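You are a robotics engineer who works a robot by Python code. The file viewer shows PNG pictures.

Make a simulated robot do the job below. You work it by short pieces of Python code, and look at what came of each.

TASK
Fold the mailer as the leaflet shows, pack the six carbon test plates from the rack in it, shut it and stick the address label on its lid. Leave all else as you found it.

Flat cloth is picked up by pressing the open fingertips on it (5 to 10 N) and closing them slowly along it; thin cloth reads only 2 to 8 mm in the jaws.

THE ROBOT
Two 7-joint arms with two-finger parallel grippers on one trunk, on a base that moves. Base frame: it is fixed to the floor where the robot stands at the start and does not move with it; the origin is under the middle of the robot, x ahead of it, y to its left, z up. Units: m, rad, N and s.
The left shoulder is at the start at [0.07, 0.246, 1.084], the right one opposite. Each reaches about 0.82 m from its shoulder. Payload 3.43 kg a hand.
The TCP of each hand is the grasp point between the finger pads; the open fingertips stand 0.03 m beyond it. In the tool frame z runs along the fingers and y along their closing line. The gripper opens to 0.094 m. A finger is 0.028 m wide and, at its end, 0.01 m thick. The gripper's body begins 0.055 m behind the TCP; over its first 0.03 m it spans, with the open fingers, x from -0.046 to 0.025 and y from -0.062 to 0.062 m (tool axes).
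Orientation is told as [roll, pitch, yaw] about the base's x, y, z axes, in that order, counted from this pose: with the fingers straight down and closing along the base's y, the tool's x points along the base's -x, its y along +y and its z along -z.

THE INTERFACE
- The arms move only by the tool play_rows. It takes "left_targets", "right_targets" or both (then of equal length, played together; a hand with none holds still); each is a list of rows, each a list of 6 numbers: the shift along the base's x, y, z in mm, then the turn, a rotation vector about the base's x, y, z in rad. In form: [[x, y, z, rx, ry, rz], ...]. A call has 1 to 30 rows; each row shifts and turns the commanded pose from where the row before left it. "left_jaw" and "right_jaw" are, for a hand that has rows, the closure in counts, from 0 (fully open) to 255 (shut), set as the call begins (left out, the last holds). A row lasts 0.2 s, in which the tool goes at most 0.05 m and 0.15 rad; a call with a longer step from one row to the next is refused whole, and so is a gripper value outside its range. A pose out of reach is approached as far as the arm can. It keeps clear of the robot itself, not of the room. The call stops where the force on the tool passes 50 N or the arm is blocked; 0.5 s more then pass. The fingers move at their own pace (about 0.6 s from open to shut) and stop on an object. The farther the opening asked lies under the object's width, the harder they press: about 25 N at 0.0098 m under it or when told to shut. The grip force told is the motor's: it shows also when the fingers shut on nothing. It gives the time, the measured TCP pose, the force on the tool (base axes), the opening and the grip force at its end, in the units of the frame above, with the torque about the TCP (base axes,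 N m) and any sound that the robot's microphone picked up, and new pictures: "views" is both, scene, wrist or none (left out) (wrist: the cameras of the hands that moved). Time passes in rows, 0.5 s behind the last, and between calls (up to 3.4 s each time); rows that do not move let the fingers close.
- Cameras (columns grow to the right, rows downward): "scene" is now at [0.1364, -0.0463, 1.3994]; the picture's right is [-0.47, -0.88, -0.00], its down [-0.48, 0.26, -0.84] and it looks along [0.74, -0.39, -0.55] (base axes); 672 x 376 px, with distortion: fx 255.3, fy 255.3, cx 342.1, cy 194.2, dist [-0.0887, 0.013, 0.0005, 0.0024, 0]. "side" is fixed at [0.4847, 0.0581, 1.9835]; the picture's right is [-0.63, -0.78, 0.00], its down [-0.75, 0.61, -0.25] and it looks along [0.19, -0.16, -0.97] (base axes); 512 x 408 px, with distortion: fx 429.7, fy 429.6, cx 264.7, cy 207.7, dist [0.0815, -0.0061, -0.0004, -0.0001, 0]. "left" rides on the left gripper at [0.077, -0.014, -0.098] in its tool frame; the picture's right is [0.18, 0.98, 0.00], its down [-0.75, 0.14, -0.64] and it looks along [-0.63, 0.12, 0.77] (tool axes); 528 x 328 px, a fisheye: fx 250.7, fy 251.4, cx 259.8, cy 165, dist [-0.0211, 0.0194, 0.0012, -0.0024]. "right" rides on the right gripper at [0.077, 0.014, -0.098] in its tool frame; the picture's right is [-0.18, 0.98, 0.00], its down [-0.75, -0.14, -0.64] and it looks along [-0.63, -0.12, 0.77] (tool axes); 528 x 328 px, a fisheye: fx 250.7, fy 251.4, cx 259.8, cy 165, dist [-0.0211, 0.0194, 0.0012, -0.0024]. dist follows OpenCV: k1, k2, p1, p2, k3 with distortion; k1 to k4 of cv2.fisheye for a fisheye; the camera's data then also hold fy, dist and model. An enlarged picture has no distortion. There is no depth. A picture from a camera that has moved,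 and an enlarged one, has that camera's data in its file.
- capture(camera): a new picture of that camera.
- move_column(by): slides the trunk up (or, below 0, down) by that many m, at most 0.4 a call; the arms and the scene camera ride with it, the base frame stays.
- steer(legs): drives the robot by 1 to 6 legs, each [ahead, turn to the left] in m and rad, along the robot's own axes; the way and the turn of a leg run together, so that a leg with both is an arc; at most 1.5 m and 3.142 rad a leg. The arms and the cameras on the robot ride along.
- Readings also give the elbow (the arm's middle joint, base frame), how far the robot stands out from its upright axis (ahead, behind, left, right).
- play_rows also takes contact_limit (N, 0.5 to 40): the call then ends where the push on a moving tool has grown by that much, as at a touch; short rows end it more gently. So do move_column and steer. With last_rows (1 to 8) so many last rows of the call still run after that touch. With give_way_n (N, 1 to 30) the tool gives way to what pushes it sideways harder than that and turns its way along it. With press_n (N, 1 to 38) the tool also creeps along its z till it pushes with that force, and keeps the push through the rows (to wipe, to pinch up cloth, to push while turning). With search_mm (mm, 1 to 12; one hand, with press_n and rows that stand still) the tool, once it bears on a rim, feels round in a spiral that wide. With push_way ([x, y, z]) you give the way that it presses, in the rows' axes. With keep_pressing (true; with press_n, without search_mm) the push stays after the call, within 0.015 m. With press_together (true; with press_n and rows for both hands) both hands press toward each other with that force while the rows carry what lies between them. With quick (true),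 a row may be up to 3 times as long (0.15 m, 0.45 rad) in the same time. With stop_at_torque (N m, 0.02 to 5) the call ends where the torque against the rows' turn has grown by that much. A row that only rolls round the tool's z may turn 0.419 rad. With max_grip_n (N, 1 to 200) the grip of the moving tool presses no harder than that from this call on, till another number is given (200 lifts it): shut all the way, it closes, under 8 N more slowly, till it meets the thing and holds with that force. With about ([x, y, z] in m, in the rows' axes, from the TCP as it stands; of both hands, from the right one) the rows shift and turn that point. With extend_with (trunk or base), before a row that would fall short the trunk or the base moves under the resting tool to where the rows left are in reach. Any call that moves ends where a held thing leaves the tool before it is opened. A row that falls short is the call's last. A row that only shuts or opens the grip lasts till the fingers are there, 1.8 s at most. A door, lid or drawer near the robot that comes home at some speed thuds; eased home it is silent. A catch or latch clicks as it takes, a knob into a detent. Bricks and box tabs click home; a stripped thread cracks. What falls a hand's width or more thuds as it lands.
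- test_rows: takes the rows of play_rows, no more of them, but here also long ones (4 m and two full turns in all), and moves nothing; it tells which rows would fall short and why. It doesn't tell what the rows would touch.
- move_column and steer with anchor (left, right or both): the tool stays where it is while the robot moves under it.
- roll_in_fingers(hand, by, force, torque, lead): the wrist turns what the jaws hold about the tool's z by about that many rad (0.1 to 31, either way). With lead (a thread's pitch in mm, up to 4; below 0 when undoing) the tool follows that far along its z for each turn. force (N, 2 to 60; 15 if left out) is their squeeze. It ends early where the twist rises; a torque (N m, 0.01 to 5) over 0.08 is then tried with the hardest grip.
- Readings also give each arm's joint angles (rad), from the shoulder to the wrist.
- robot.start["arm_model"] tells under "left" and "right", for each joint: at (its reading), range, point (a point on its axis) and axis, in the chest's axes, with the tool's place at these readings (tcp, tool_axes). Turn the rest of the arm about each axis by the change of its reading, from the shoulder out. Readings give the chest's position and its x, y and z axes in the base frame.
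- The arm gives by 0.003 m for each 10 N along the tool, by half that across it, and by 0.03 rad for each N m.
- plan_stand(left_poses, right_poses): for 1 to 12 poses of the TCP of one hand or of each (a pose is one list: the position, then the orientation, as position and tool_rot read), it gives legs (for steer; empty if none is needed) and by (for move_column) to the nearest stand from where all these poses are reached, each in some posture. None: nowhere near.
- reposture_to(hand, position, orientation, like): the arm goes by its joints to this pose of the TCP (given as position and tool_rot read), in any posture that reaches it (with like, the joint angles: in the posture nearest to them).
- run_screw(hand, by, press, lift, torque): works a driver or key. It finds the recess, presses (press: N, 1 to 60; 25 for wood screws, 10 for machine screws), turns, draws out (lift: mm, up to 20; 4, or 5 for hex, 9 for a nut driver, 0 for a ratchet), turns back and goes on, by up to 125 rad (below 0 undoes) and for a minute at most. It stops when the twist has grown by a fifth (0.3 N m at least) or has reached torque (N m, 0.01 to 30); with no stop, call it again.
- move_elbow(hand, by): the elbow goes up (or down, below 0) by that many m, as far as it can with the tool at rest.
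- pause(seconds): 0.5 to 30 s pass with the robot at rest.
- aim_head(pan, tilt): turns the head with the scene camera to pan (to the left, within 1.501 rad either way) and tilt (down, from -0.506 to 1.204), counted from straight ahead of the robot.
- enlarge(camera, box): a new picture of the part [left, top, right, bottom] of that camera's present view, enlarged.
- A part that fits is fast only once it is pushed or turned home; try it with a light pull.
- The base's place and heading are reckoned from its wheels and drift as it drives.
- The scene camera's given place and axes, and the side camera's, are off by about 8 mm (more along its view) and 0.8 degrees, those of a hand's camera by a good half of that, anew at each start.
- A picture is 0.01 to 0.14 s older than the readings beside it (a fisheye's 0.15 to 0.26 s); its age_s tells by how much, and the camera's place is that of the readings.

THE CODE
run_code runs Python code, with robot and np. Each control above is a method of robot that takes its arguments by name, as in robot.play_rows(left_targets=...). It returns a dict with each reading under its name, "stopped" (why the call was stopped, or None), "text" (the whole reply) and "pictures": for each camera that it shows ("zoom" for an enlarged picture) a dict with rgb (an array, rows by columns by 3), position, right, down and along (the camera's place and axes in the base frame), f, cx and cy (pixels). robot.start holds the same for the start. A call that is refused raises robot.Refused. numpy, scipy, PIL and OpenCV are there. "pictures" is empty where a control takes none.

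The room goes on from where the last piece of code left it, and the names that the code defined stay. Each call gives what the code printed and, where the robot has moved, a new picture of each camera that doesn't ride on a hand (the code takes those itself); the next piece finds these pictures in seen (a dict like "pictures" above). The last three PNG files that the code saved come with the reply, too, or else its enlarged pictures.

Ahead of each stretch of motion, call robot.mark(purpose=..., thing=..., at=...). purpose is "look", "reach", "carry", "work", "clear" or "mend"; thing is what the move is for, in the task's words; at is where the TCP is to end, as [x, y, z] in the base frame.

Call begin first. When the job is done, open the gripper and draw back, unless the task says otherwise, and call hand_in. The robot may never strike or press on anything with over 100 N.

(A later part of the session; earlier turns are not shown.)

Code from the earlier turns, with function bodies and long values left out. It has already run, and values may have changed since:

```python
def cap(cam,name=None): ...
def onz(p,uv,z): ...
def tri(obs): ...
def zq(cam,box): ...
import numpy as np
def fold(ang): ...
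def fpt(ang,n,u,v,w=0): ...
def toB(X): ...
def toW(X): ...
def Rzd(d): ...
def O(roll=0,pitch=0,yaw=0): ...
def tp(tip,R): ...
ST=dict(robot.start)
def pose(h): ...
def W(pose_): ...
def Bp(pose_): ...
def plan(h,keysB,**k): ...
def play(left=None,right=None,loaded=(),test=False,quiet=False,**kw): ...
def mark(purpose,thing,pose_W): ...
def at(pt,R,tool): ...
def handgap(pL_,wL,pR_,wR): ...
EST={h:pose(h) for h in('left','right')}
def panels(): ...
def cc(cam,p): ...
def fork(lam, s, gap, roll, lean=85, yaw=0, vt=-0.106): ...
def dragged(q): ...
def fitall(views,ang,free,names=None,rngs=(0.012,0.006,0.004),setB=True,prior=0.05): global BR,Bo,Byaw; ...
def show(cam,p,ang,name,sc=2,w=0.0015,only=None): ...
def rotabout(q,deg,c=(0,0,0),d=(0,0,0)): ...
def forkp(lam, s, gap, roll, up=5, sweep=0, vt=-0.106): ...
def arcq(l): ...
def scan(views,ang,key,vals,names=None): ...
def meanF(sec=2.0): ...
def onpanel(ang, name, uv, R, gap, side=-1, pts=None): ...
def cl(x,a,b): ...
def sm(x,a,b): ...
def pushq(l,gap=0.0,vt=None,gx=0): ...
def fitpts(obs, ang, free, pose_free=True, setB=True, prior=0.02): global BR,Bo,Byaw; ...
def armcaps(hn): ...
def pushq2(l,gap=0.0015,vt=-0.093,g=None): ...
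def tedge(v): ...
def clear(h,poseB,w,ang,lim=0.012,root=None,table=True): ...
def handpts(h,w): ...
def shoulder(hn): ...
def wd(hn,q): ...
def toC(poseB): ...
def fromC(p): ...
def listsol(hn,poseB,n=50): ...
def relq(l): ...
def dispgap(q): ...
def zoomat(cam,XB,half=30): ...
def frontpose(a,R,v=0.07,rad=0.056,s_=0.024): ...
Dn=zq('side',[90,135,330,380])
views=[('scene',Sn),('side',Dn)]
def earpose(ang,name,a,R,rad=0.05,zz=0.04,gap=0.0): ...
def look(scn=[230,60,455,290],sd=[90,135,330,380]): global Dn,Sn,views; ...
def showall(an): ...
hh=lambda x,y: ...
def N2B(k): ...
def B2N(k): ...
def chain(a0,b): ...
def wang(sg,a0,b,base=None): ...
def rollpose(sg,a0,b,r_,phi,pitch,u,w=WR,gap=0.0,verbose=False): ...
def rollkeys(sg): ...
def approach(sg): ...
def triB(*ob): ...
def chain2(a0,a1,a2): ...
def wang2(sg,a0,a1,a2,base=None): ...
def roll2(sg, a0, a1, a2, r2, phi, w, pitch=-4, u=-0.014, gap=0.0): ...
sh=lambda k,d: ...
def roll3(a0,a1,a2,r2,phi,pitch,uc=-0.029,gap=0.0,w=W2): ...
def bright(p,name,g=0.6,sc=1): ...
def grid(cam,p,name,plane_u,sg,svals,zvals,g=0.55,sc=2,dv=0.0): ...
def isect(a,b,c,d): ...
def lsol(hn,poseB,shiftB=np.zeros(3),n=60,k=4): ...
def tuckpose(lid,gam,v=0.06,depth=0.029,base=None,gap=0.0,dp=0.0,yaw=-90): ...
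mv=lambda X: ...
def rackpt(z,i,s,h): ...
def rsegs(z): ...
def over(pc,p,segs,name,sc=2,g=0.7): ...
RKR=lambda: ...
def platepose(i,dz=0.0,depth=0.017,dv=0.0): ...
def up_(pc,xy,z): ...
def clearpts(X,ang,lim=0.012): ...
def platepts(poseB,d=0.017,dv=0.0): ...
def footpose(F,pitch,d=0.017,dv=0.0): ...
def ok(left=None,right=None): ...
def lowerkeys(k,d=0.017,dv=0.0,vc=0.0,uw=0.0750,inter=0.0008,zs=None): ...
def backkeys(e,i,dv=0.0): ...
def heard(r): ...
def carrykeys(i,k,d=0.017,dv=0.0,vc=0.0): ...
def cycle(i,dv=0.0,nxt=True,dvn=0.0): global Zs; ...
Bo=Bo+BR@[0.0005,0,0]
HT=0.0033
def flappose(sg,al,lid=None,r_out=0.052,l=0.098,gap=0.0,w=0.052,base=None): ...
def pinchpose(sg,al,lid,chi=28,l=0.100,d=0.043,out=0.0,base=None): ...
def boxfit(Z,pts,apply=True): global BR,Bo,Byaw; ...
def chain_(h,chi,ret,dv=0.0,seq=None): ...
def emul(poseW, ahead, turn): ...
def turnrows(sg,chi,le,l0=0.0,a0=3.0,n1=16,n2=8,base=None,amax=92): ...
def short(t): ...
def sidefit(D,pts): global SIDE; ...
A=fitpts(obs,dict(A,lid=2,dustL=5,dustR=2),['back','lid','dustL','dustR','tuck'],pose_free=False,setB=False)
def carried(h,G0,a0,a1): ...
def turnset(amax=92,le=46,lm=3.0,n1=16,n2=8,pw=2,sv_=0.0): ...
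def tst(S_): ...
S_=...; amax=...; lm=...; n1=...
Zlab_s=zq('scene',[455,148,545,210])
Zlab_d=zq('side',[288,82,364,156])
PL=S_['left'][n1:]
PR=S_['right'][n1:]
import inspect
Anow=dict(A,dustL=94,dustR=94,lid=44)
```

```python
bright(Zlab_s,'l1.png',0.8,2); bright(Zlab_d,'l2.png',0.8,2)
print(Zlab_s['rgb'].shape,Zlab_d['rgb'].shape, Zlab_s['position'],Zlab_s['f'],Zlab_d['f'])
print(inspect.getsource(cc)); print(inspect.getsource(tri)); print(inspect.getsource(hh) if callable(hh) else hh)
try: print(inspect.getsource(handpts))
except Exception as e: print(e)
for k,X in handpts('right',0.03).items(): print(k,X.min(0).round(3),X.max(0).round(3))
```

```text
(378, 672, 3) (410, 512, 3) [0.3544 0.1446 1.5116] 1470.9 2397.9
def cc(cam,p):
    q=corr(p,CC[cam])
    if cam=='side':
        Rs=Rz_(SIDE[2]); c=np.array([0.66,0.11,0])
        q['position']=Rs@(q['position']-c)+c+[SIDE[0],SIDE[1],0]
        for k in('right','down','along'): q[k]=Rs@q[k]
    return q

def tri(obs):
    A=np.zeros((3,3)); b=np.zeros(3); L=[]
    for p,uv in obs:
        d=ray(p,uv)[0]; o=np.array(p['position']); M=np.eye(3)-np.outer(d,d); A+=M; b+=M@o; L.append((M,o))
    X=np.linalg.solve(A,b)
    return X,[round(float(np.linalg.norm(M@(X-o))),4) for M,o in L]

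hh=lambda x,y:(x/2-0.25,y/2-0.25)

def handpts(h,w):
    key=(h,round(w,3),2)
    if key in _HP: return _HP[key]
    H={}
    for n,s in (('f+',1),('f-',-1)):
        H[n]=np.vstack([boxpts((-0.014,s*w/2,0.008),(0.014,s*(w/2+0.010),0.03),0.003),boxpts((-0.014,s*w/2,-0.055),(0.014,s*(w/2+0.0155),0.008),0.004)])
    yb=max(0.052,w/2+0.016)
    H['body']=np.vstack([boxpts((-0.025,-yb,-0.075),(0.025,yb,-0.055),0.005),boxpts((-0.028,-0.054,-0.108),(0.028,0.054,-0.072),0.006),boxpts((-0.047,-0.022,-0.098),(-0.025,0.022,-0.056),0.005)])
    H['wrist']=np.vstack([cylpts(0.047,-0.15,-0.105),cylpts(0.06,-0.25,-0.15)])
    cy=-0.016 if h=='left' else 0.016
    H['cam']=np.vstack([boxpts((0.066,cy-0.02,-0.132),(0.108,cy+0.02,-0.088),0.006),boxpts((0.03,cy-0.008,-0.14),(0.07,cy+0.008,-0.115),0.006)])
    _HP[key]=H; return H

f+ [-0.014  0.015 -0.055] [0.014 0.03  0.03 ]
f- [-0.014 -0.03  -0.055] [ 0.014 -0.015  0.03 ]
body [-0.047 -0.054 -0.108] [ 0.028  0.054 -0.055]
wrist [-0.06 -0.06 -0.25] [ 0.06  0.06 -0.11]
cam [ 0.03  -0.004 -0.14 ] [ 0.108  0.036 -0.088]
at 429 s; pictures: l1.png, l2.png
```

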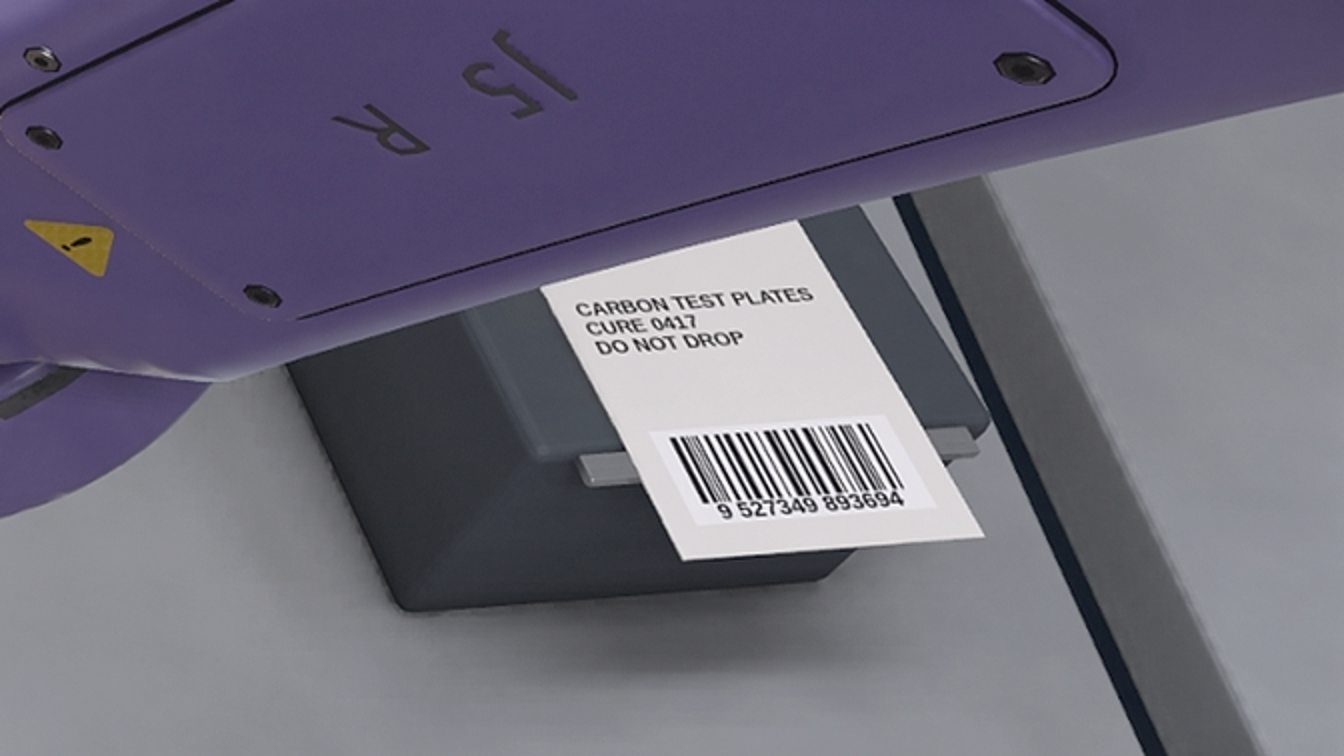

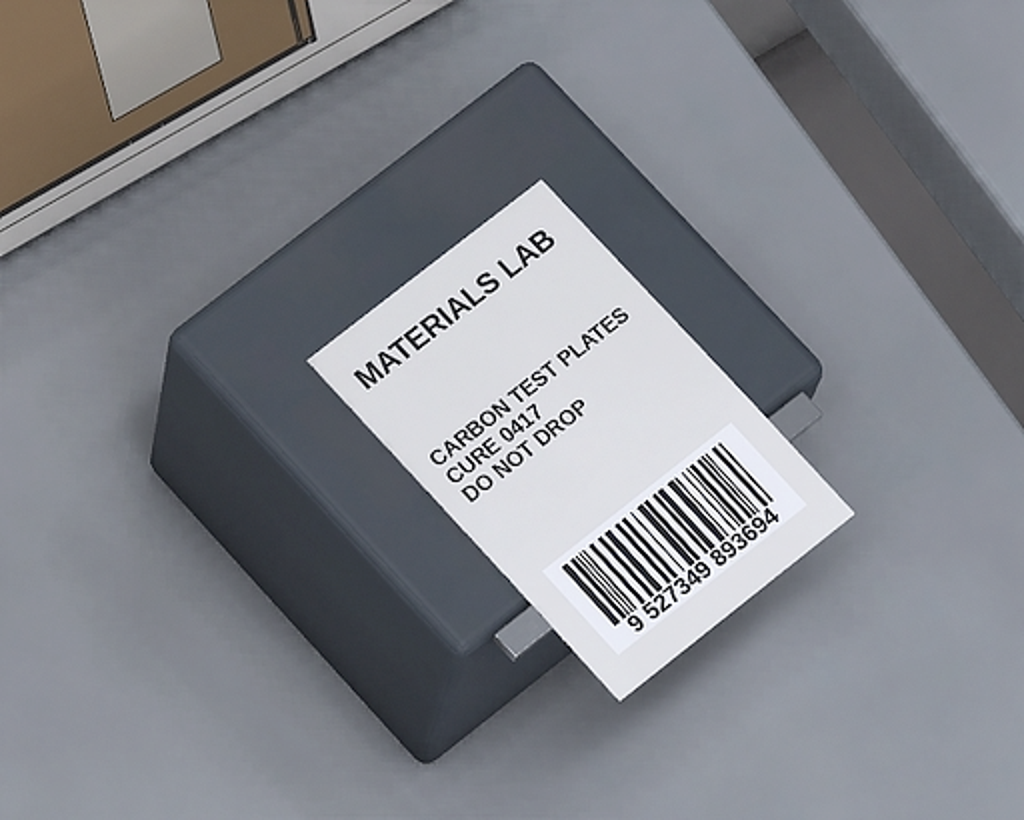

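```python
ps,pd=cc('scene',Zlab_s),cc('side',Zlab_d)
for n,a,b in [('NL',(682,560),(620,702)),('NR',(985,537),(855,514)),('barL_near',(588,483),(512,657)),('barR_near',(978,446),(822,414)),('dispNL_foot',(404,610),(427,764))]:
    X,e=tri([(ps,hh(*a)),(pd,hh(*b))]); print(n,toB(X).round(4),e)
for z in (0.072,0.076,0.08):
    C=np.array([toB(onz(pd,hh(*xy),Bo[2]+z)[0]) for xy in [(620,702),(855,514),(541,179),(306,359)]])
    Cs=np.array([toB(onz(ps,hh(*xy),Bo[2]+z)[0]) for xy in [(682,560),(985,537)]])
    print(z,C.round(4).tolist(),'sides',[round(float(np.linalg.norm(C[i]-C[(i+1)%4])),4) for i in range(4)],'scene',Cs.round(4).tolist())
print('foot',toB(onz(pd,hh(427,764),Bo[2])[0]).round(4),toB(onz(ps,hh(404,610),Bo[2])[0]).round(4),toB(onz(ps,hh(822,580),Bo[2])[0]).round(4))
print('table right edge',[toB(onz(pd,hh(*xy),Bo[2])[0]).round(3) for xy in [(708,0),(1024,425)]])
```

```text
NL [ 0.0121 -0.3964  0.0767] [0.0, 0.0]
NR [ 0.0207 -0.471   0.0776] [0.0003, 0.0003]
barL_near [ 0.0358 -0.3824  0.0742] [0.0003, 0.0003]
barR_near [ 0.0458 -0.4781  0.0797] [0.0002, 0.0002]
dispNL_foot [ 0.0423 -0.3725  0.005 ] [0.0002, 0.0002]
0.072 [[0.0133, -0.3981, 0.072], [0.0224, -0.4732, 0.072], [0.1357, -0.4601, 0.072], [0.127, -0.385, 0.072]] sides [0.0756, 0.1141, 0.0757, 0.1145] scene [[0.0152, -0.4, 0.072], [0.0244, -0.4763, 0.072]]
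0.076 [[0.0123, -0.3966, 0.076], [0.0214, -0.4714, 0.076], [0.1343, -0.4584, 0.076], [0.1256, -0.3835, 0.076]] sides [0.0754, 0.1136, 0.0754, 0.114] scene [[0.0125, -0.3969, 0.076], [0.0216, -0.4727, 0.076]]
0.08 [[0.0113, -0.3951, 0.08], [0.0203, -0.4697, 0.08], [0.1328, -0.4567, 0.08], [0.1241, -0.3821, 0.08]] sides [0.0751, 0.1132, 0.0751, 0.1136] scene [[0.0098, -0.3938, 0.08], [0.0188, -0.4691, 0.08]]
foot [ 0.0437 -0.374  -0.    ] [ 0.0454 -0.3759  0.    ] [ 0.0588 -0.4919  0.    ]
table right edge [array([ 0.181, -0.557, -0.   ]), array([ 0.038, -0.556, -0.   ])]
at 429 s; pictures: none, as the robot has not moved
```

```python
LABC=np.array([[0.0121,-0.3964,0.077],[0.0210,-0.4712,0.077],[0.1340,-0.4580,0.077],[0.1253,-0.3832,0.077]]); LABW=np.array([toW(x) for x in LABC])
A=fitall2(views,Anow,['lid','tuck','back'],setB=False,pp=5) if False else dict(Anow)
from scipy.optimize import brentq
WS=0.068; JS=69; VS=0.03
def strad(a,pitch,r=0.038,v=VS,w=WS,gap=0.0):
    return at(fpt(a,'tuck',0.2982+r,v,-HT-gap),O(0,pitch,-90),(0,-w/2,0.03))
def fargap(a,k,w=WS):
    Rp,t=fold(a)[1]['lid']; X=k[0]+k[1]@np.array([0,w/2,0.03]); Y=(X-t)@Rp
    return -Y[2]-HT, 0.2982-Y[0]
for gam in (104,106,108,110):
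    a=dict(A,tuck=gam); p=brentq(lambda p:fargap(a,strad(a,p))[0],-20,40); k=strad(a,p)
    print(gam,'pitch',round(p,1),'s',round(fargap(a,k)[1],4),k[0].round(3),clear('left',k,WS,a))
for gam in (58,70,80,90,100):
    a=dict(A,tuck=gam)
    for p in (0,10): k=strad(a,p); print(gam,p,np.round(fargap(a,k),4),k[0].round(3),clear('left',k,WS,a))
lsol('left',strad(dict(A,tuck=80),5))
print(ST['left joints'] if 'left joints' in ST else ST.keys())
```

```text
104 pitch 8.8 s 0.0602 [-0.012  0.03   0.174] {'f+:lid': 1.8, 'f-:tuck': 1.8}
106 pitch 9.1 s 0.0617 [-0.011  0.03   0.173] {'f+:lid': 1.8, 'f-:tuck': 1.8}
108 pitch 9.3 s 0.0632 [-0.01   0.03   0.172] {'f+:lid': 1.8, 'f-:tuck': 1.8}
110 pitch 9.7 s 0.0648 [-0.009  0.03   0.171] {'f+:lid': 1.8, 'f-:tuck': 1.8}
58 0 [0.015  0.0244] [-0.032  0.03   0.205] {'f-:tuck': 1.8}
58 10 [0.0061 0.0322] [-0.027  0.03   0.199] {'f+:lid': 7.9, 'f-:tuck': 1.8}
70 0 [0.0109 0.0313] [-0.03   0.03   0.197] {'f-:tuck': 1.8}
70 10 [0.002 0.039] [-0.025  0.03   0.191] {'f+:lid': 3.8, 'f-:tuck': 1.8}
80 0 [0.0087 0.0375] [-0.027  0.03   0.191] {'f+:lid': 10.5, 'f-:tuck': 1.8}
80 10 [-0.0003  0.0453] [-0.022  0.03   0.185] {'f+:lid': 1.5, 'f-:tuck': 1.8}
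90 0 [0.0075 0.044 ] [-0.023  0.03   0.186] {'f+:lid': 9.3, 'f-:tuck': 1.8}
90 10 [-0.0015  0.0518] [-0.019  0.03   0.179] {'f+:lid': 0.3, 'f-:tuck': 1.8}
100 0 [0.0075 0.0507] [-0.019  0.03   0.181] {'f+:lid': 9.3, 'f-:tuck': 1.8}
100 10 [-0.0015  0.0584] [-0.014  0.03   0.175] {'f+:lid': 0.3, 'f-:tuck': 1.8}
  wd 0.521
    [ 2.27 -0.21  0.63  1.37 -0.02 -1.22 -0.46] [-0.22  0.23  0.54]
    [ 2.11 -0.04  0.86  1.37 -0.34 -1.35 -0.23] [-0.19  0.28  0.51]
    [ 1.48  0.16  1.68  1.37 -0.9  -2.06  0.32] [-0.16  0.33  0.36]
    [ 1.26  0.11  1.95  1.37 -0.98 -2.37  0.48] [-0.17  0.32  0.3 ]
    [ 2.16 -0.09  0.8   1.37  2.16  1.31  2.12] [-0.2   0.27  0.52]
    [ 2.1  -0.03  0.88  1.37  2.02  1.36  2.16] [-0.19  0.28  0.51]
    [1.54 0.16 1.61 1.37 0.96 1.99 2.11] [-0.16  0.33  0.37]
    [1.25 0.1  1.97 1.37 0.35 2.4  1.82] [-0.17  0.31  0.3 ]
dict_keys(['stopped', 'text', 'time_s', 'left_position', 'left_tool_rot', 'left_wrist_force', 'left_torque', 'left_width', 'left_grasp_force', 'left_joint angles', 'left_elbow', 'right_position', 'right_tool_rot', 'right_wrist_force', 'right_torque', 'right_width', 'right_grasp_force', 'right_joint angles', 'right_elbow', 'trunk travel left (down, up)', 'robot x, y, heading', 'stands out', 'chest position', 'chest axes', 'head pan, tilt', 'pictures', 'arm_model', "left joints allow a turn about the tool's z of", "right joints allow a turn about the tool's z of", 'left_mean force', 'left_still pressing with', 'right_mean force', 'stopped in row 11 (right hand)', 'stopped in row 8 (right hand)', 'right_still pressing with', 'stopped in row 7 (right hand)', 'right hand out of reach, approached as far as the arm can', 'heard', 'left hand out of reach, approached as far as the arm can', 'stopped in row 8 (left hand)', 'stopped in row 4 (left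 hand)'])
at 429 s; pictures: none, as the robot has not moved
```

```python
L0=Bp(pose('left')); R0=Bp(pose('right'))
keys=[sh(L0,-0.04*L0[1][:,2]),
      tp((-0.112,0.100,0.146),O(0,-66,-8)),
      tp((-0.135,0.085,0.190),O(0,-42,-42)),
      tp((-0.100,0.055,0.222),O(0,-17,-75)),
      strad(dict(A,tuck=58),1,gap=0.020),
      strad(dict(A,tuck=58),3,gap=0.004)]
PL=plan('left',keys)
for k in PL:
    b=Bp(k); print((b[0]+0.03*b[1][:,2]).round(3),wd('left',b),handgap(b,WS,R0,0.003),clear('left',b,WS,A,lim=0.02))
print(len(PL),ok(left=PL))
```

```text
[-0.041  0.104  0.117] 0.362 76 {'f-:tuck': 19.6}
[-0.068  0.103  0.125] 0.345 76 {'f-:tuck': 16.9}
[-0.088  0.101  0.132] 0.321 82 {'f-:tuck': 15.3}
[-0.103  0.101  0.14 ] 0.301 88 {'f-:tuck': 14.5}
[-0.112  0.1    0.147] 0.287 93 {'f-:tuck': 17.0}
[-0.117  0.099  0.154] 0.277 97 {}
[-0.122  0.097  0.16 ] 0.27 96 {}
[-0.126  0.095  0.167] 0.266 95 {}
[-0.129  0.092  0.173] 0.265 94 {}
[-0.132  0.09   0.179] 0.268 93 {}
[-0.134  0.087  0.185] 0.273 93 {}
[-0.135  0.085  0.191] 0.28 93 {}
[-0.135  0.081  0.196] 0.286 93 {}
[-0.132  0.077  0.203] 0.296 93 {}
[-0.128  0.073  0.209] 0.31 93 {}
[-0.122  0.068  0.215] 0.327 94 {}
[-0.115  0.064  0.219] 0.346 95 {}
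[-0.107  0.059  0.222] 0.367 95 {}
[-0.098  0.054  0.222] 0.389 95 {}
[-0.083  0.046  0.219] 0.417 92 {}
[-0.064  0.038  0.213] 0.451 88 {}
[-0.045  0.032  0.203] 0.483 86 {}
[-0.035  0.03   0.192] 0.504 85 {}
[-0.033  0.03   0.177] 0.511 80 {'f+:lid': 16.4, 'f-:tuck': 6.1}
24 True
at 429 s; pictures: scene, side
```

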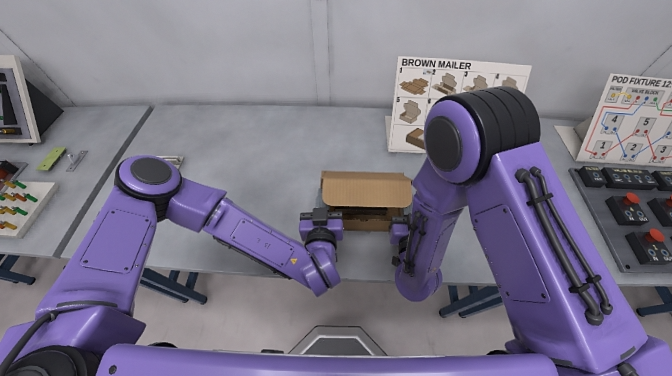

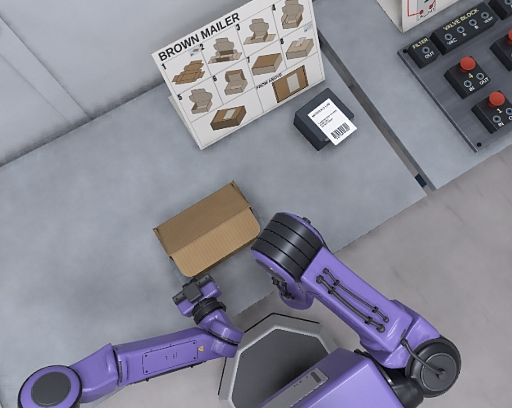

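```python
keys=[sh(L0,-0.04*L0[1][:,2]),
      tp((-0.108,0.100,0.146),O(0,-64,-10)),
      tp((-0.128,0.083,0.190),O(0,-40,-44)),
      tp((-0.096,0.055,0.220),O(0,-16,-75)),
      strad(dict(A,tuck=58),1,gap=0.020),
      strad(dict(A,tuck=58),3,gap=0.006)]
PL=[EST['left']]+plan('left',keys,v=0.8)
print(len(PL),[clear('left',Bp(k),WS,A,lim=0.012) for k in PL])
if ok(left=PL):
    mark('reach','mailer lid and tuck',PL[-1]); r=play(left=PL,left_jaw=JS)
    look([235,40,480,280],[85,90,325,330]); showall(A); pL=cap('left'); bright(pL,'h1.png',0.7,2)
```

```text
23 [{'body:tuck': 8.1}, {}, {}, {}, {}, {}, {}, {}, {}, {}, {}, {}, {}, {}, {}, {}, {}, {}, {}, {}, {}, {}, {'f-:tuck': 8.1}]
left err mm [ 0.6  1.5 -0.4] [0.06 0.04 0.14]
t 435.4 stopped: None
left tip [-32.4  31.5 178.6] rpy [ -3.    0.1 -89.9] F [-0.1 -0.9 -0.7] T [-0.01  0.02  0.03] w 0.0686 g 0.1 q [ 1.42  0.16  1.79  1.43 -0.92 -2.2   0.44] el [-0.16  0.33  0.35]
right tip [ -28.7 -104.8  115.5] rpy [  9.9 -82.4 -11. ] F [-0.8 -3.4  2. ] T [-0.06 -0.11 -0.12] w 0.0021 g 25.1 q [ 2.02 -0.31  0.18  2.27 -0.34  2.11 -0.62] el [-0.18 -0.09  0.47]
  > left joints allow a turn about the tool's z of: [3.84, -3.491]
at 435 s; pictures: scene, side, s1.png, s2.png, h1.png
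```

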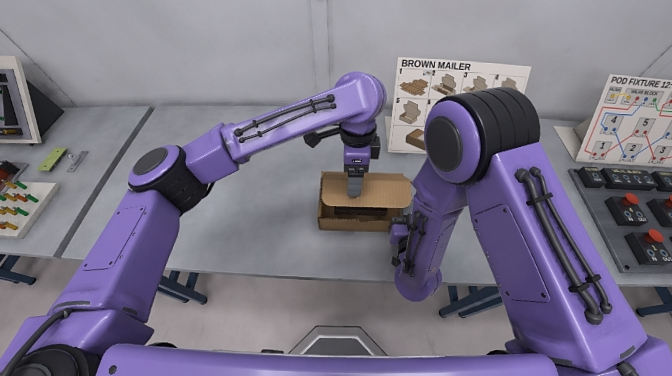

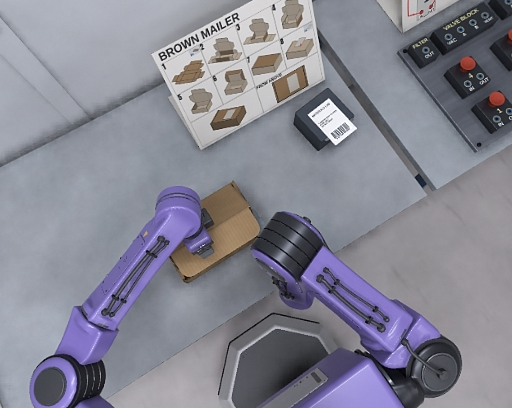

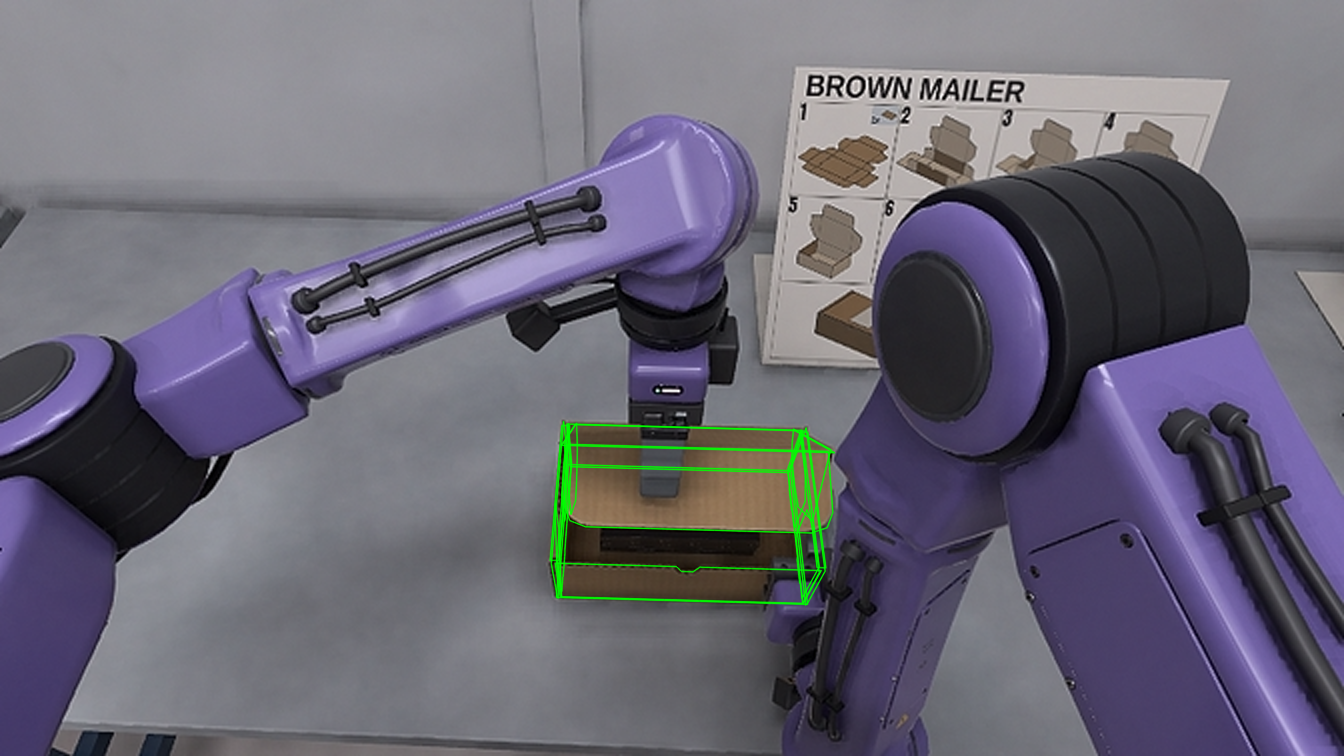

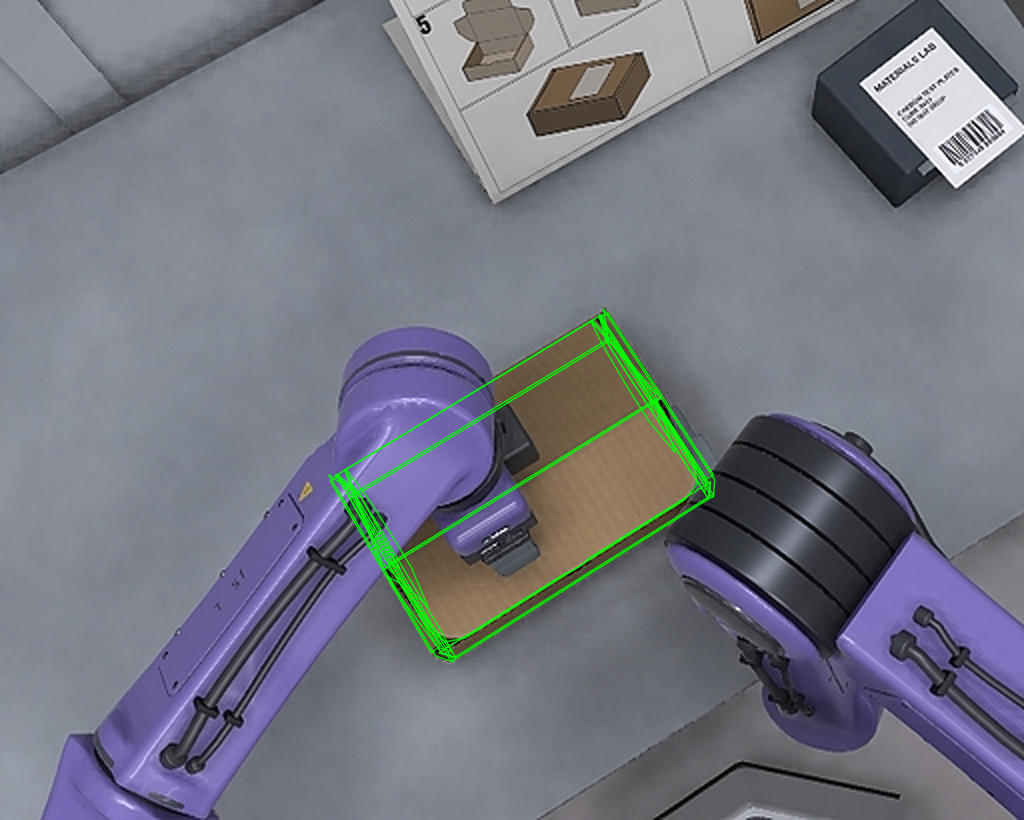

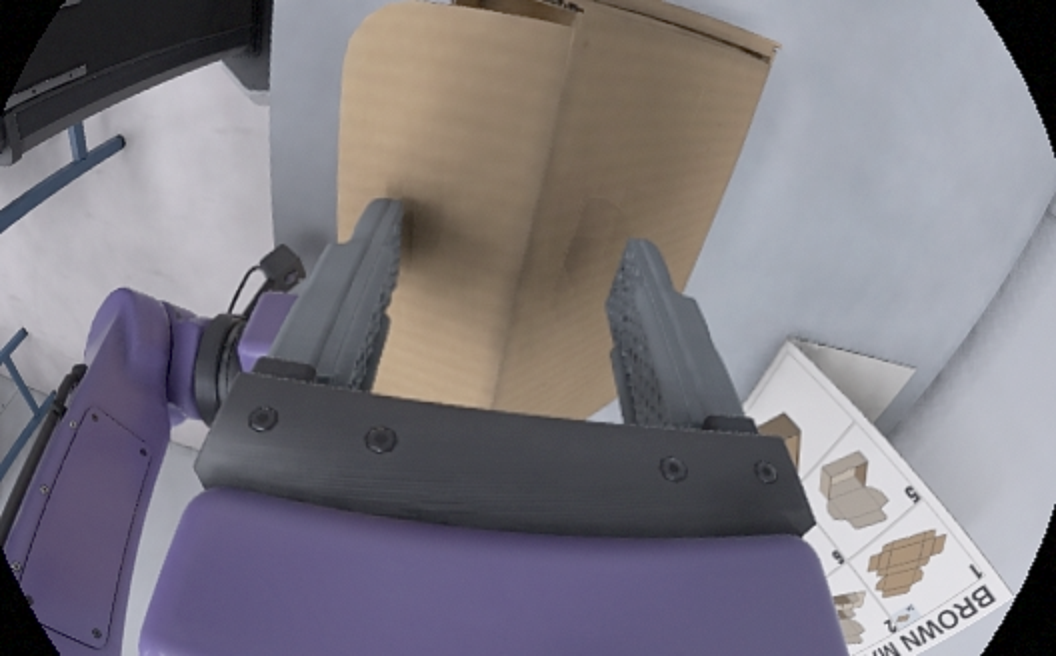

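```python
Z1=zq('scene',[300,160,425,240]); Z2=zq('side',[150,172,275,290])
bright(Z1,'z1.png',0.6,2)
A1=fitall2([('scene',Z1),('side',Z2)],A,['lid','tuck','back'],setB=False,pp=0.05)
show('scene',Z1,A,'z2.png'); show('side',Z2,A,'z3.png')
```

```text
moved mm [-2.   2.7] deg -0.01 {'lid': 17.7, 'back': 108.8, 'beL': 88.0, 'beR': 90.0, 'tuck': 55.2, 'front': 88.0, 'feL': 84.0, 'feR': 90.0, 'dustL': 94.0, 'outL': 89.0, 'outR': 89.0, 'inL': 91.0, 'inR': 90.0, 'stripR': 91.0, 'dustR': 94.0, 'stripL': 90.0} [43, 33] med 0.16
at 435 s; pictures: z1.png, z2.png, z3.png
```

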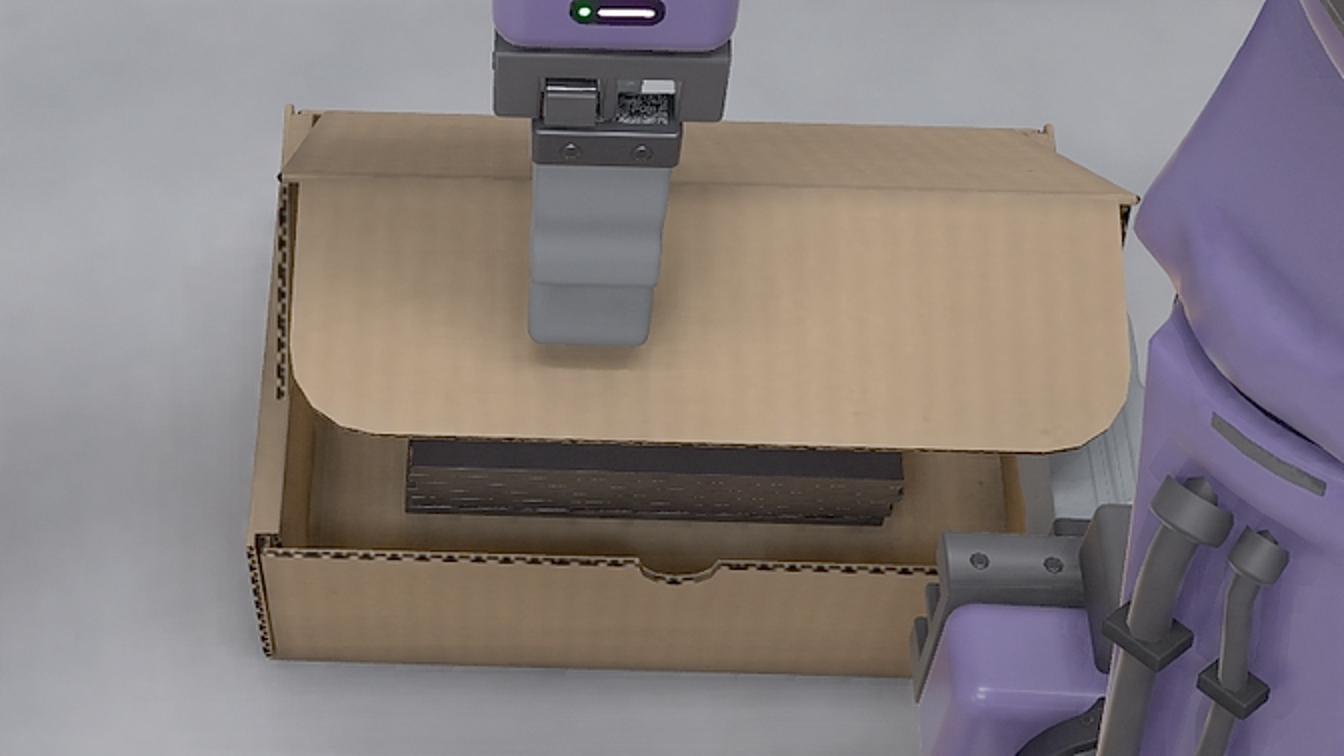

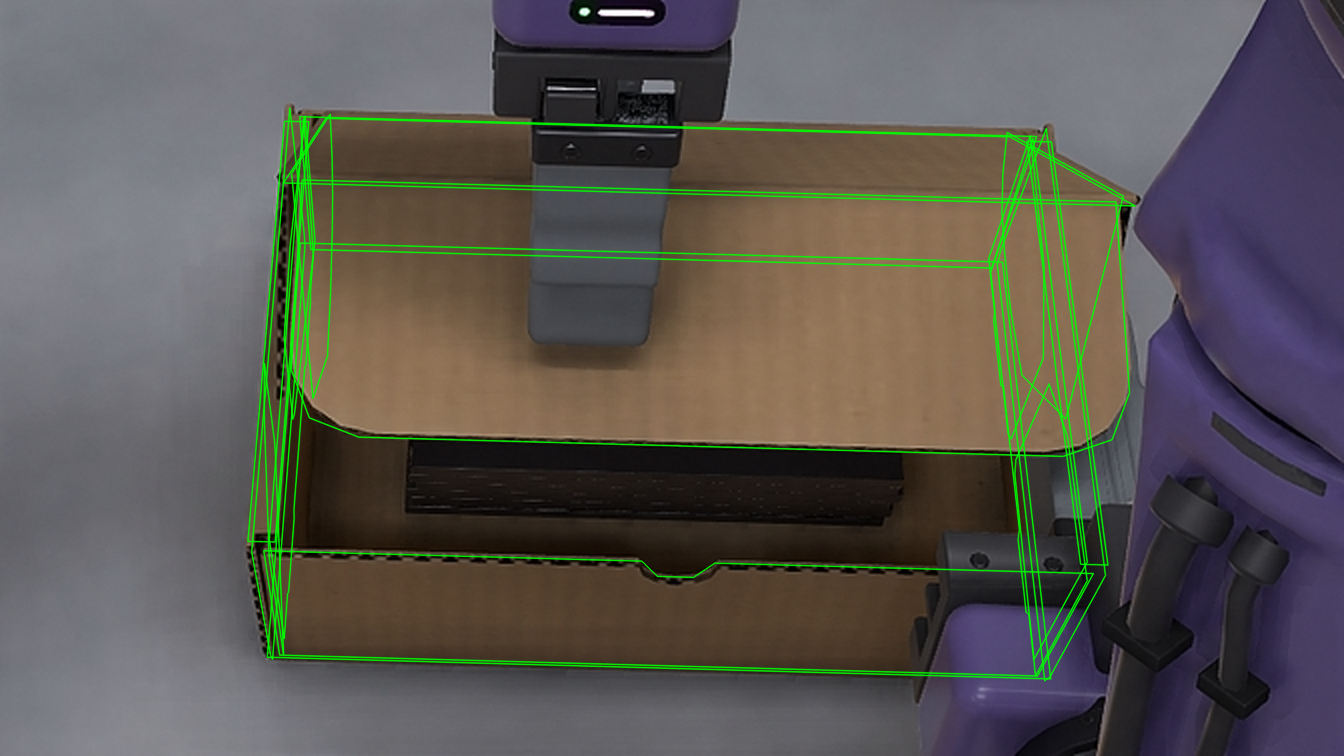

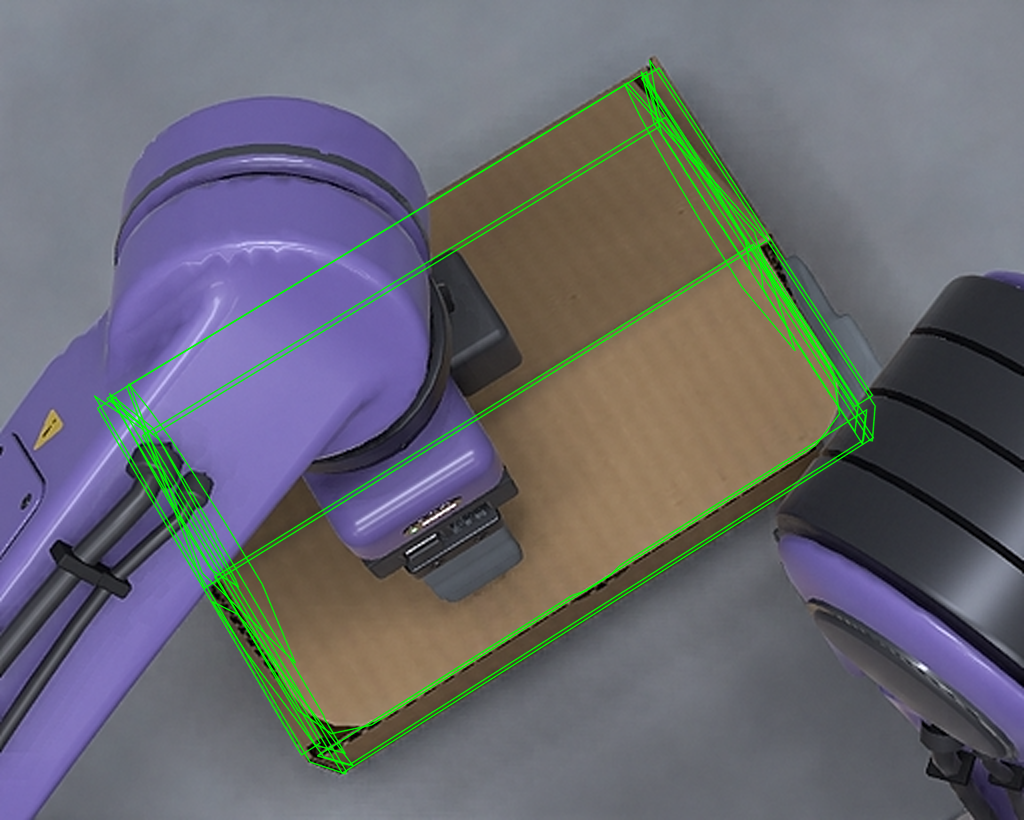

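```python
P,T=fold(A)
print(np.round(P['dustL']['poly'],4)); print(np.round(P['tuck']['poly'],4)); print(np.round(P['lid']['poly'],4))
for n in ('inL','stripL','outL','inR','front','back'):
    X=np.c_[np.array(P[n]['poly']),np.zeros(len(P[n]['poly']))]@T[n][0].T+T[n][1]; print(n,X.min(0).round(4),X.max(0).round(4))
ps,pd=cc('scene',Z1),cc('side',Z2)
for n,a,b in [('lidR',(1139,199),(771,240)),('lidL',(279,178),(211,587)),('flapL',(281,397),(267,659)),('wallFL',(248,546),(309,762)),('wallBR',(1050,126),(654,58))]:
    X,e=tri([(ps,hh(*a)),(pd,hh(*b))]); print(n,toB(X).round(4),e)
print(fpt(A,'lid',0.2982,-0.1067,-0.0015).round(4),fpt(A,'lid',0.2982,0.1067,-0.0015).round(4))
print(toB(ps['position']))
```

```text
[[0.1516 0.1067]
 [0.1537 0.1193]
 [0.1597 0.1304]
 [0.1698 0.1405]
 [0.1891 0.1557]
 [0.2143 0.1704]
 [0.2689 0.1704]
 [0.2922 0.1067]]
[[ 0.2982 -0.1021]
 [ 0.2982  0.1021]
 [ 0.3488  0.1021]
 [ 0.3609  0.0971]
 [ 0.3655  0.0849]
 [ 0.3655 -0.0849]
 [ 0.3609 -0.0971]
 [ 0.3488 -0.1021]]
[[ 0.1491 -0.1067]
 [ 0.1491  0.1067]
 [ 0.2982  0.1067]
 [ 0.2982 -0.1067]]
inL [-0.0738  0.112   0.0001] [0.0738 0.112  0.0729]
stripL [-0.0738  0.112   0.0728] [0.0738 0.1196 0.0729]
outL [-0.0778  0.1183  0.    ] [0.0778 0.1196 0.0728]
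inR [-0.0738 -0.112  -0.    ] [ 0.0738 -0.112   0.0728]
front [-0.0789 -0.1147  0.    ] [-0.0763  0.1147  0.0727]
back [ 0.0761 -0.1147  0.    ] [0.0763 0.1147 0.0728]
lidR [-0.0306 -0.107   0.1834] [0.0006, 0.0006]
lidL [-0.0309  0.1057  0.1831] [0.0016, 0.0016]
flapL [-0.0439  0.1102  0.0995] [0.0004, 0.0004]
wallFL [-0.0786  0.1182  0.0774] [0.0004, 0.0004]
wallBR [ 0.077  -0.1193  0.0747] [0.0005, 0.0005]
[-0.0267 -0.1067  0.1807] [-0.0267  0.1067  0.1807]
[-0.3832  0.0549  0.6611]
at 435 s; pictures: none, as the robot has not moved
```

```python
LY=np.degrees(np.arctan2(*(LABC[3]-LABC[0]+LABC[2]-LABC[1])[[1,0]])); LN=(LABC[0]+LABC[1])/2; LD=Rzd(LY)@np.array([1,0,0.]); print(LY,LN)
def Rlab(tilt,yaw=0): return Rzd(yaw)@O(0,-90+tilt,-90)
print(Rlab(2,LY).round(3))
R0=Bp(pose('right')); WL=0.030; JL=173
keysR=[sh(R0,-0.035*R0[1][:,2]),
       tp((-0.080,-0.135,0.124),O(0,-81,-4)),
       tp((-0.085,-0.27,0.112),Rzd(3)@O(0,-82,-45)),
       tp((-0.062,-0.405,0.088),Rzd(LY)@O(0,-86,-84)),
       tp(LN-0.035*LD,Rlab(3,LY))]
PR=[EST['right']]+plan('right',keysR,v=0.8)
n=len(PR); print(n)
# left: fold tuck, then carry the lid
GF=108
def lpose(tau,gam,gap=0.0):
    a=dict(A,lid=tau,tuck=gam); p=np.interp(gam,[58,80,100,GF],[3,6,8,9.3])-(tau-44)
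    return strad(a,p,gap=gap),a
sched=[(44,58,0.004),(44,58,0.0),(44,63,0),(44,69,0),(44,75,0),(44,82,0),(44,90,0),(44,97,0),(44,103,0),(44.3,106.5,0),(45,GF,0),(46.5,GF,0),(48.5,GF,0),(51,GF,0),(53.5,GF,0),(56,GF,0),(58,GF,0),(59.5,GF,0),(60.5,GF,0),(61,GF,0)]
PL=[]
for i in range(max(n,len(sched))):
    k,a=lpose(*sched[min(i,len(sched)-1)]); PL.append(W(k)); b=Bp(PR[min(i,n-1)])
    print(i,(b[0]+0.03*b[1][:,2]).round(3),wd('right',b),clear('right',b,WL,a,lim=0.02),'|',round(a['lid']),round(a['tuck']),wd('left',k),clear('left',k,WS,a,lim=0.008),fpt(a,'tuck',0.3655,0,-0.0015).round(4)[[0,2]])
print(ok(left=PL,right=PR))
```

```text
6.656923989633454 [ 0.0166 -0.4338  0.077 ]
[[-0.116  0.035  0.993]
 [ 0.993  0.004  0.116]
 [-0.     0.999 -0.035]]
18
0 [-0.027 -0.101  0.112] 0.325 {'f+:dustR': 15.5, 'f-:dustR': 11.4, 'body:tuck': 10.7} | 44 58 0.511 {'f-:tuck': 5.8} [-0.0939  0.167 ]
1 [-0.044 -0.103  0.116] 0.311 {'f+:dustR': 13.4, 'f-:dustR': 13.3} | 44 58 0.512 {'f-:tuck': 1.8} [-0.0939  0.167 ]
2 [-0.071 -0.111  0.122] 0.287 {'f+:tuck': 18.0, 'f+:dustR': 18.6} | 44 63 0.515 {'f-:tuck': 1.8} [-0.0925  0.1613]
3 [-0.081 -0.143  0.124] 0.27 {} | 44 69 0.518 {'f-:tuck': 1.8} [-0.0902  0.1546]
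4 [-0.084 -0.168  0.123] 0.266 {} | 44 75 0.522 {'f+:lid': 6.9, 'f-:tuck': 1.8} [-0.0873  0.1482]
5 [-0.086 -0.19   0.122] 0.267 {} | 44 82 0.527 {'f+:lid': 4.7, 'f-:tuck': 1.8} [-0.083   0.1412]
6 [-0.087 -0.211  0.119] 0.27 {} | 44 90 0.532 {'f+:lid': 3.2, 'f-:tuck': 1.8} [-0.0771  0.1339]
7 [-0.088 -0.231  0.117] 0.277 {} | 44 97 0.537 {'f+:lid': 2.4, 'f-:tuck': 1.8} [-0.0712  0.1283]
8 [-0.087 -0.252  0.114] 0.286 {} | 44 103 0.542 {'f+:lid': 2.0, 'f-:tuck': 1.8} [-0.0655  0.124 ]
9 [-0.085 -0.273  0.112] 0.297 {} | 44 106 0.544 {'f+:lid': 1.9, 'f-:tuck': 1.8} [-0.0623  0.1211]
10 [-0.082 -0.295  0.109] 0.311 {} | 45 108 0.543 {'f+:lid': 1.8, 'f-:tuck': 1.8} [-0.0614  0.1186]
11 [-0.079 -0.318  0.105] 0.328 {} | 46 108 0.536 {'f+:lid': 1.8, 'f-:tuck': 1.8} [-0.0625  0.1149]
12 [-0.075 -0.34   0.101] 0.347 {} | 48 108 0.528 {'f+:lid': 1.8, 'f-:tuck': 1.8} [-0.0639  0.1101]
13 [-0.071 -0.363  0.097] 0.367 {} | 51 108 0.518 {'f+:lid': 1.8, 'f-:tuck': 1.8} [-0.0654  0.1039]
14 [-0.066 -0.387  0.092] 0.389 {} | 54 108 0.508 {'f+:lid': 1.8, 'f-:tuck': 1.8} [-0.0666  0.0977]
15 [-0.058 -0.412  0.086] 0.416 {} | 56 108 0.499 {'f+:lid': 1.8, 'f-:tuck': 1.8} [-0.0676  0.0915]
16 [-0.033 -0.429  0.08 ] 0.442 {} | 58 108 0.492 {'f+:lid': 1.8, 'f-:tuck': 1.8} [-0.0681  0.0865]
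17 [-0.018 -0.438  0.077] 0.456 {} | 60 108 0.486 {'f+:lid': 1.8, 'f-:tuck': 1.8} [-0.0684  0.0827]
18 [-0.018 -0.438  0.077] 0.456 {} | 60 108 0.483 {'f+:lid': 1.8, 'f-:tuck': 1.8} [-0.0686  0.0802]
19 [-0.018 -0.438  0.077] 0.456 {} | 61 108 0.481 {'f+:lid': 1.8, 'f-:tuck': 1.8} [-0.0687  0.0789]
True
at 435 s; pictures: scene, side
```

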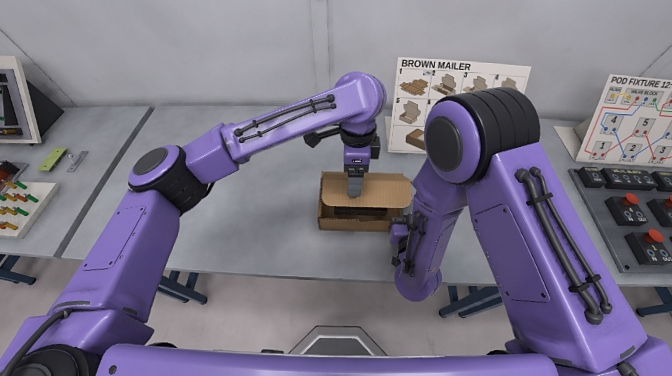

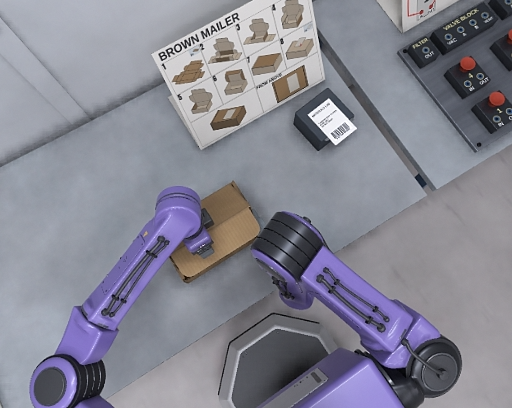

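```python
sched=[(44,58,0.003),(44,60,0.0),(44,65,0),(44,70,0),(44,76,0),(44,83,0),(44,90,0),(44,97,0),(44,103,0),(44.3,106.5,0),(45,GF,0),(46.5,GF,0),(48.5,GF,0),(51,GF,0),(53.5,GF,0),(56,GF,0),(58,GF,0),(59,GF,0)]
PL=[W(lpose(*s)[0]) for s in sched]; print(len(PL),len(PR))
if ok(left=PL,right=PR):
    mark('work','mailer lid and tuck',PL[-1]); r=play(left=PL,right=PR,right_jaw=JL,loaded=('left',))
    A2=dict(A,lid=59,tuck=GF,dustL=88,dustR=88)
    Z1=zq('scene',[300,160,425,240]); Z2=zq('side',[150,172,275,290])
    show('scene',Z1,A2,'z2.png',only=['tuck','lid','front']); show('side',Z2,A2,'z3.png',only=['tuck','lid','front']); pL=cap('left'); bright(pL,'h1.png',0.7,2)
    print((Bp(pose('left'))[0]-Bp(PL[-1])[0]).round(4))
```

```text
18 18
right err mm [-0.2 -3.8 -0.6] [-1.81 -1.75  0.21]
t 440.3 stopped: None
left tip [-30.3  30.5 118.1] rpy [  5.7   0.1 -89.8] F [-1.8 -1.4  3.3] T [-0.04  0.06  0.02] w 0.0695 g 1.6 q [ 1.29  0.2   1.76  1.55 -1.26 -2.04  0.4 ] el [-0.18  0.34  0.31]
right tip [ -18.3 -441.6   77.2] rpy [ 88.5  -2.  -83.2] F [-0.   0.3  0.6] T [0.01 0.   0.01] w 0.0301 g 0.1 q [ 1.68  0.45 -0.52  1.69 -1.4   2.29  1.09] el [-0.18 -0.32  0.38]
  > left joints allow a turn about the tool's z of: [3.491, -3.316]
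  > right joints allow a turn about the tool's z of: [1.92, -5.76]
[-0.0005  0.0004  0.0019]
at 440 s; pictures: scene, side, z2.png, z3.png, h1.png
```

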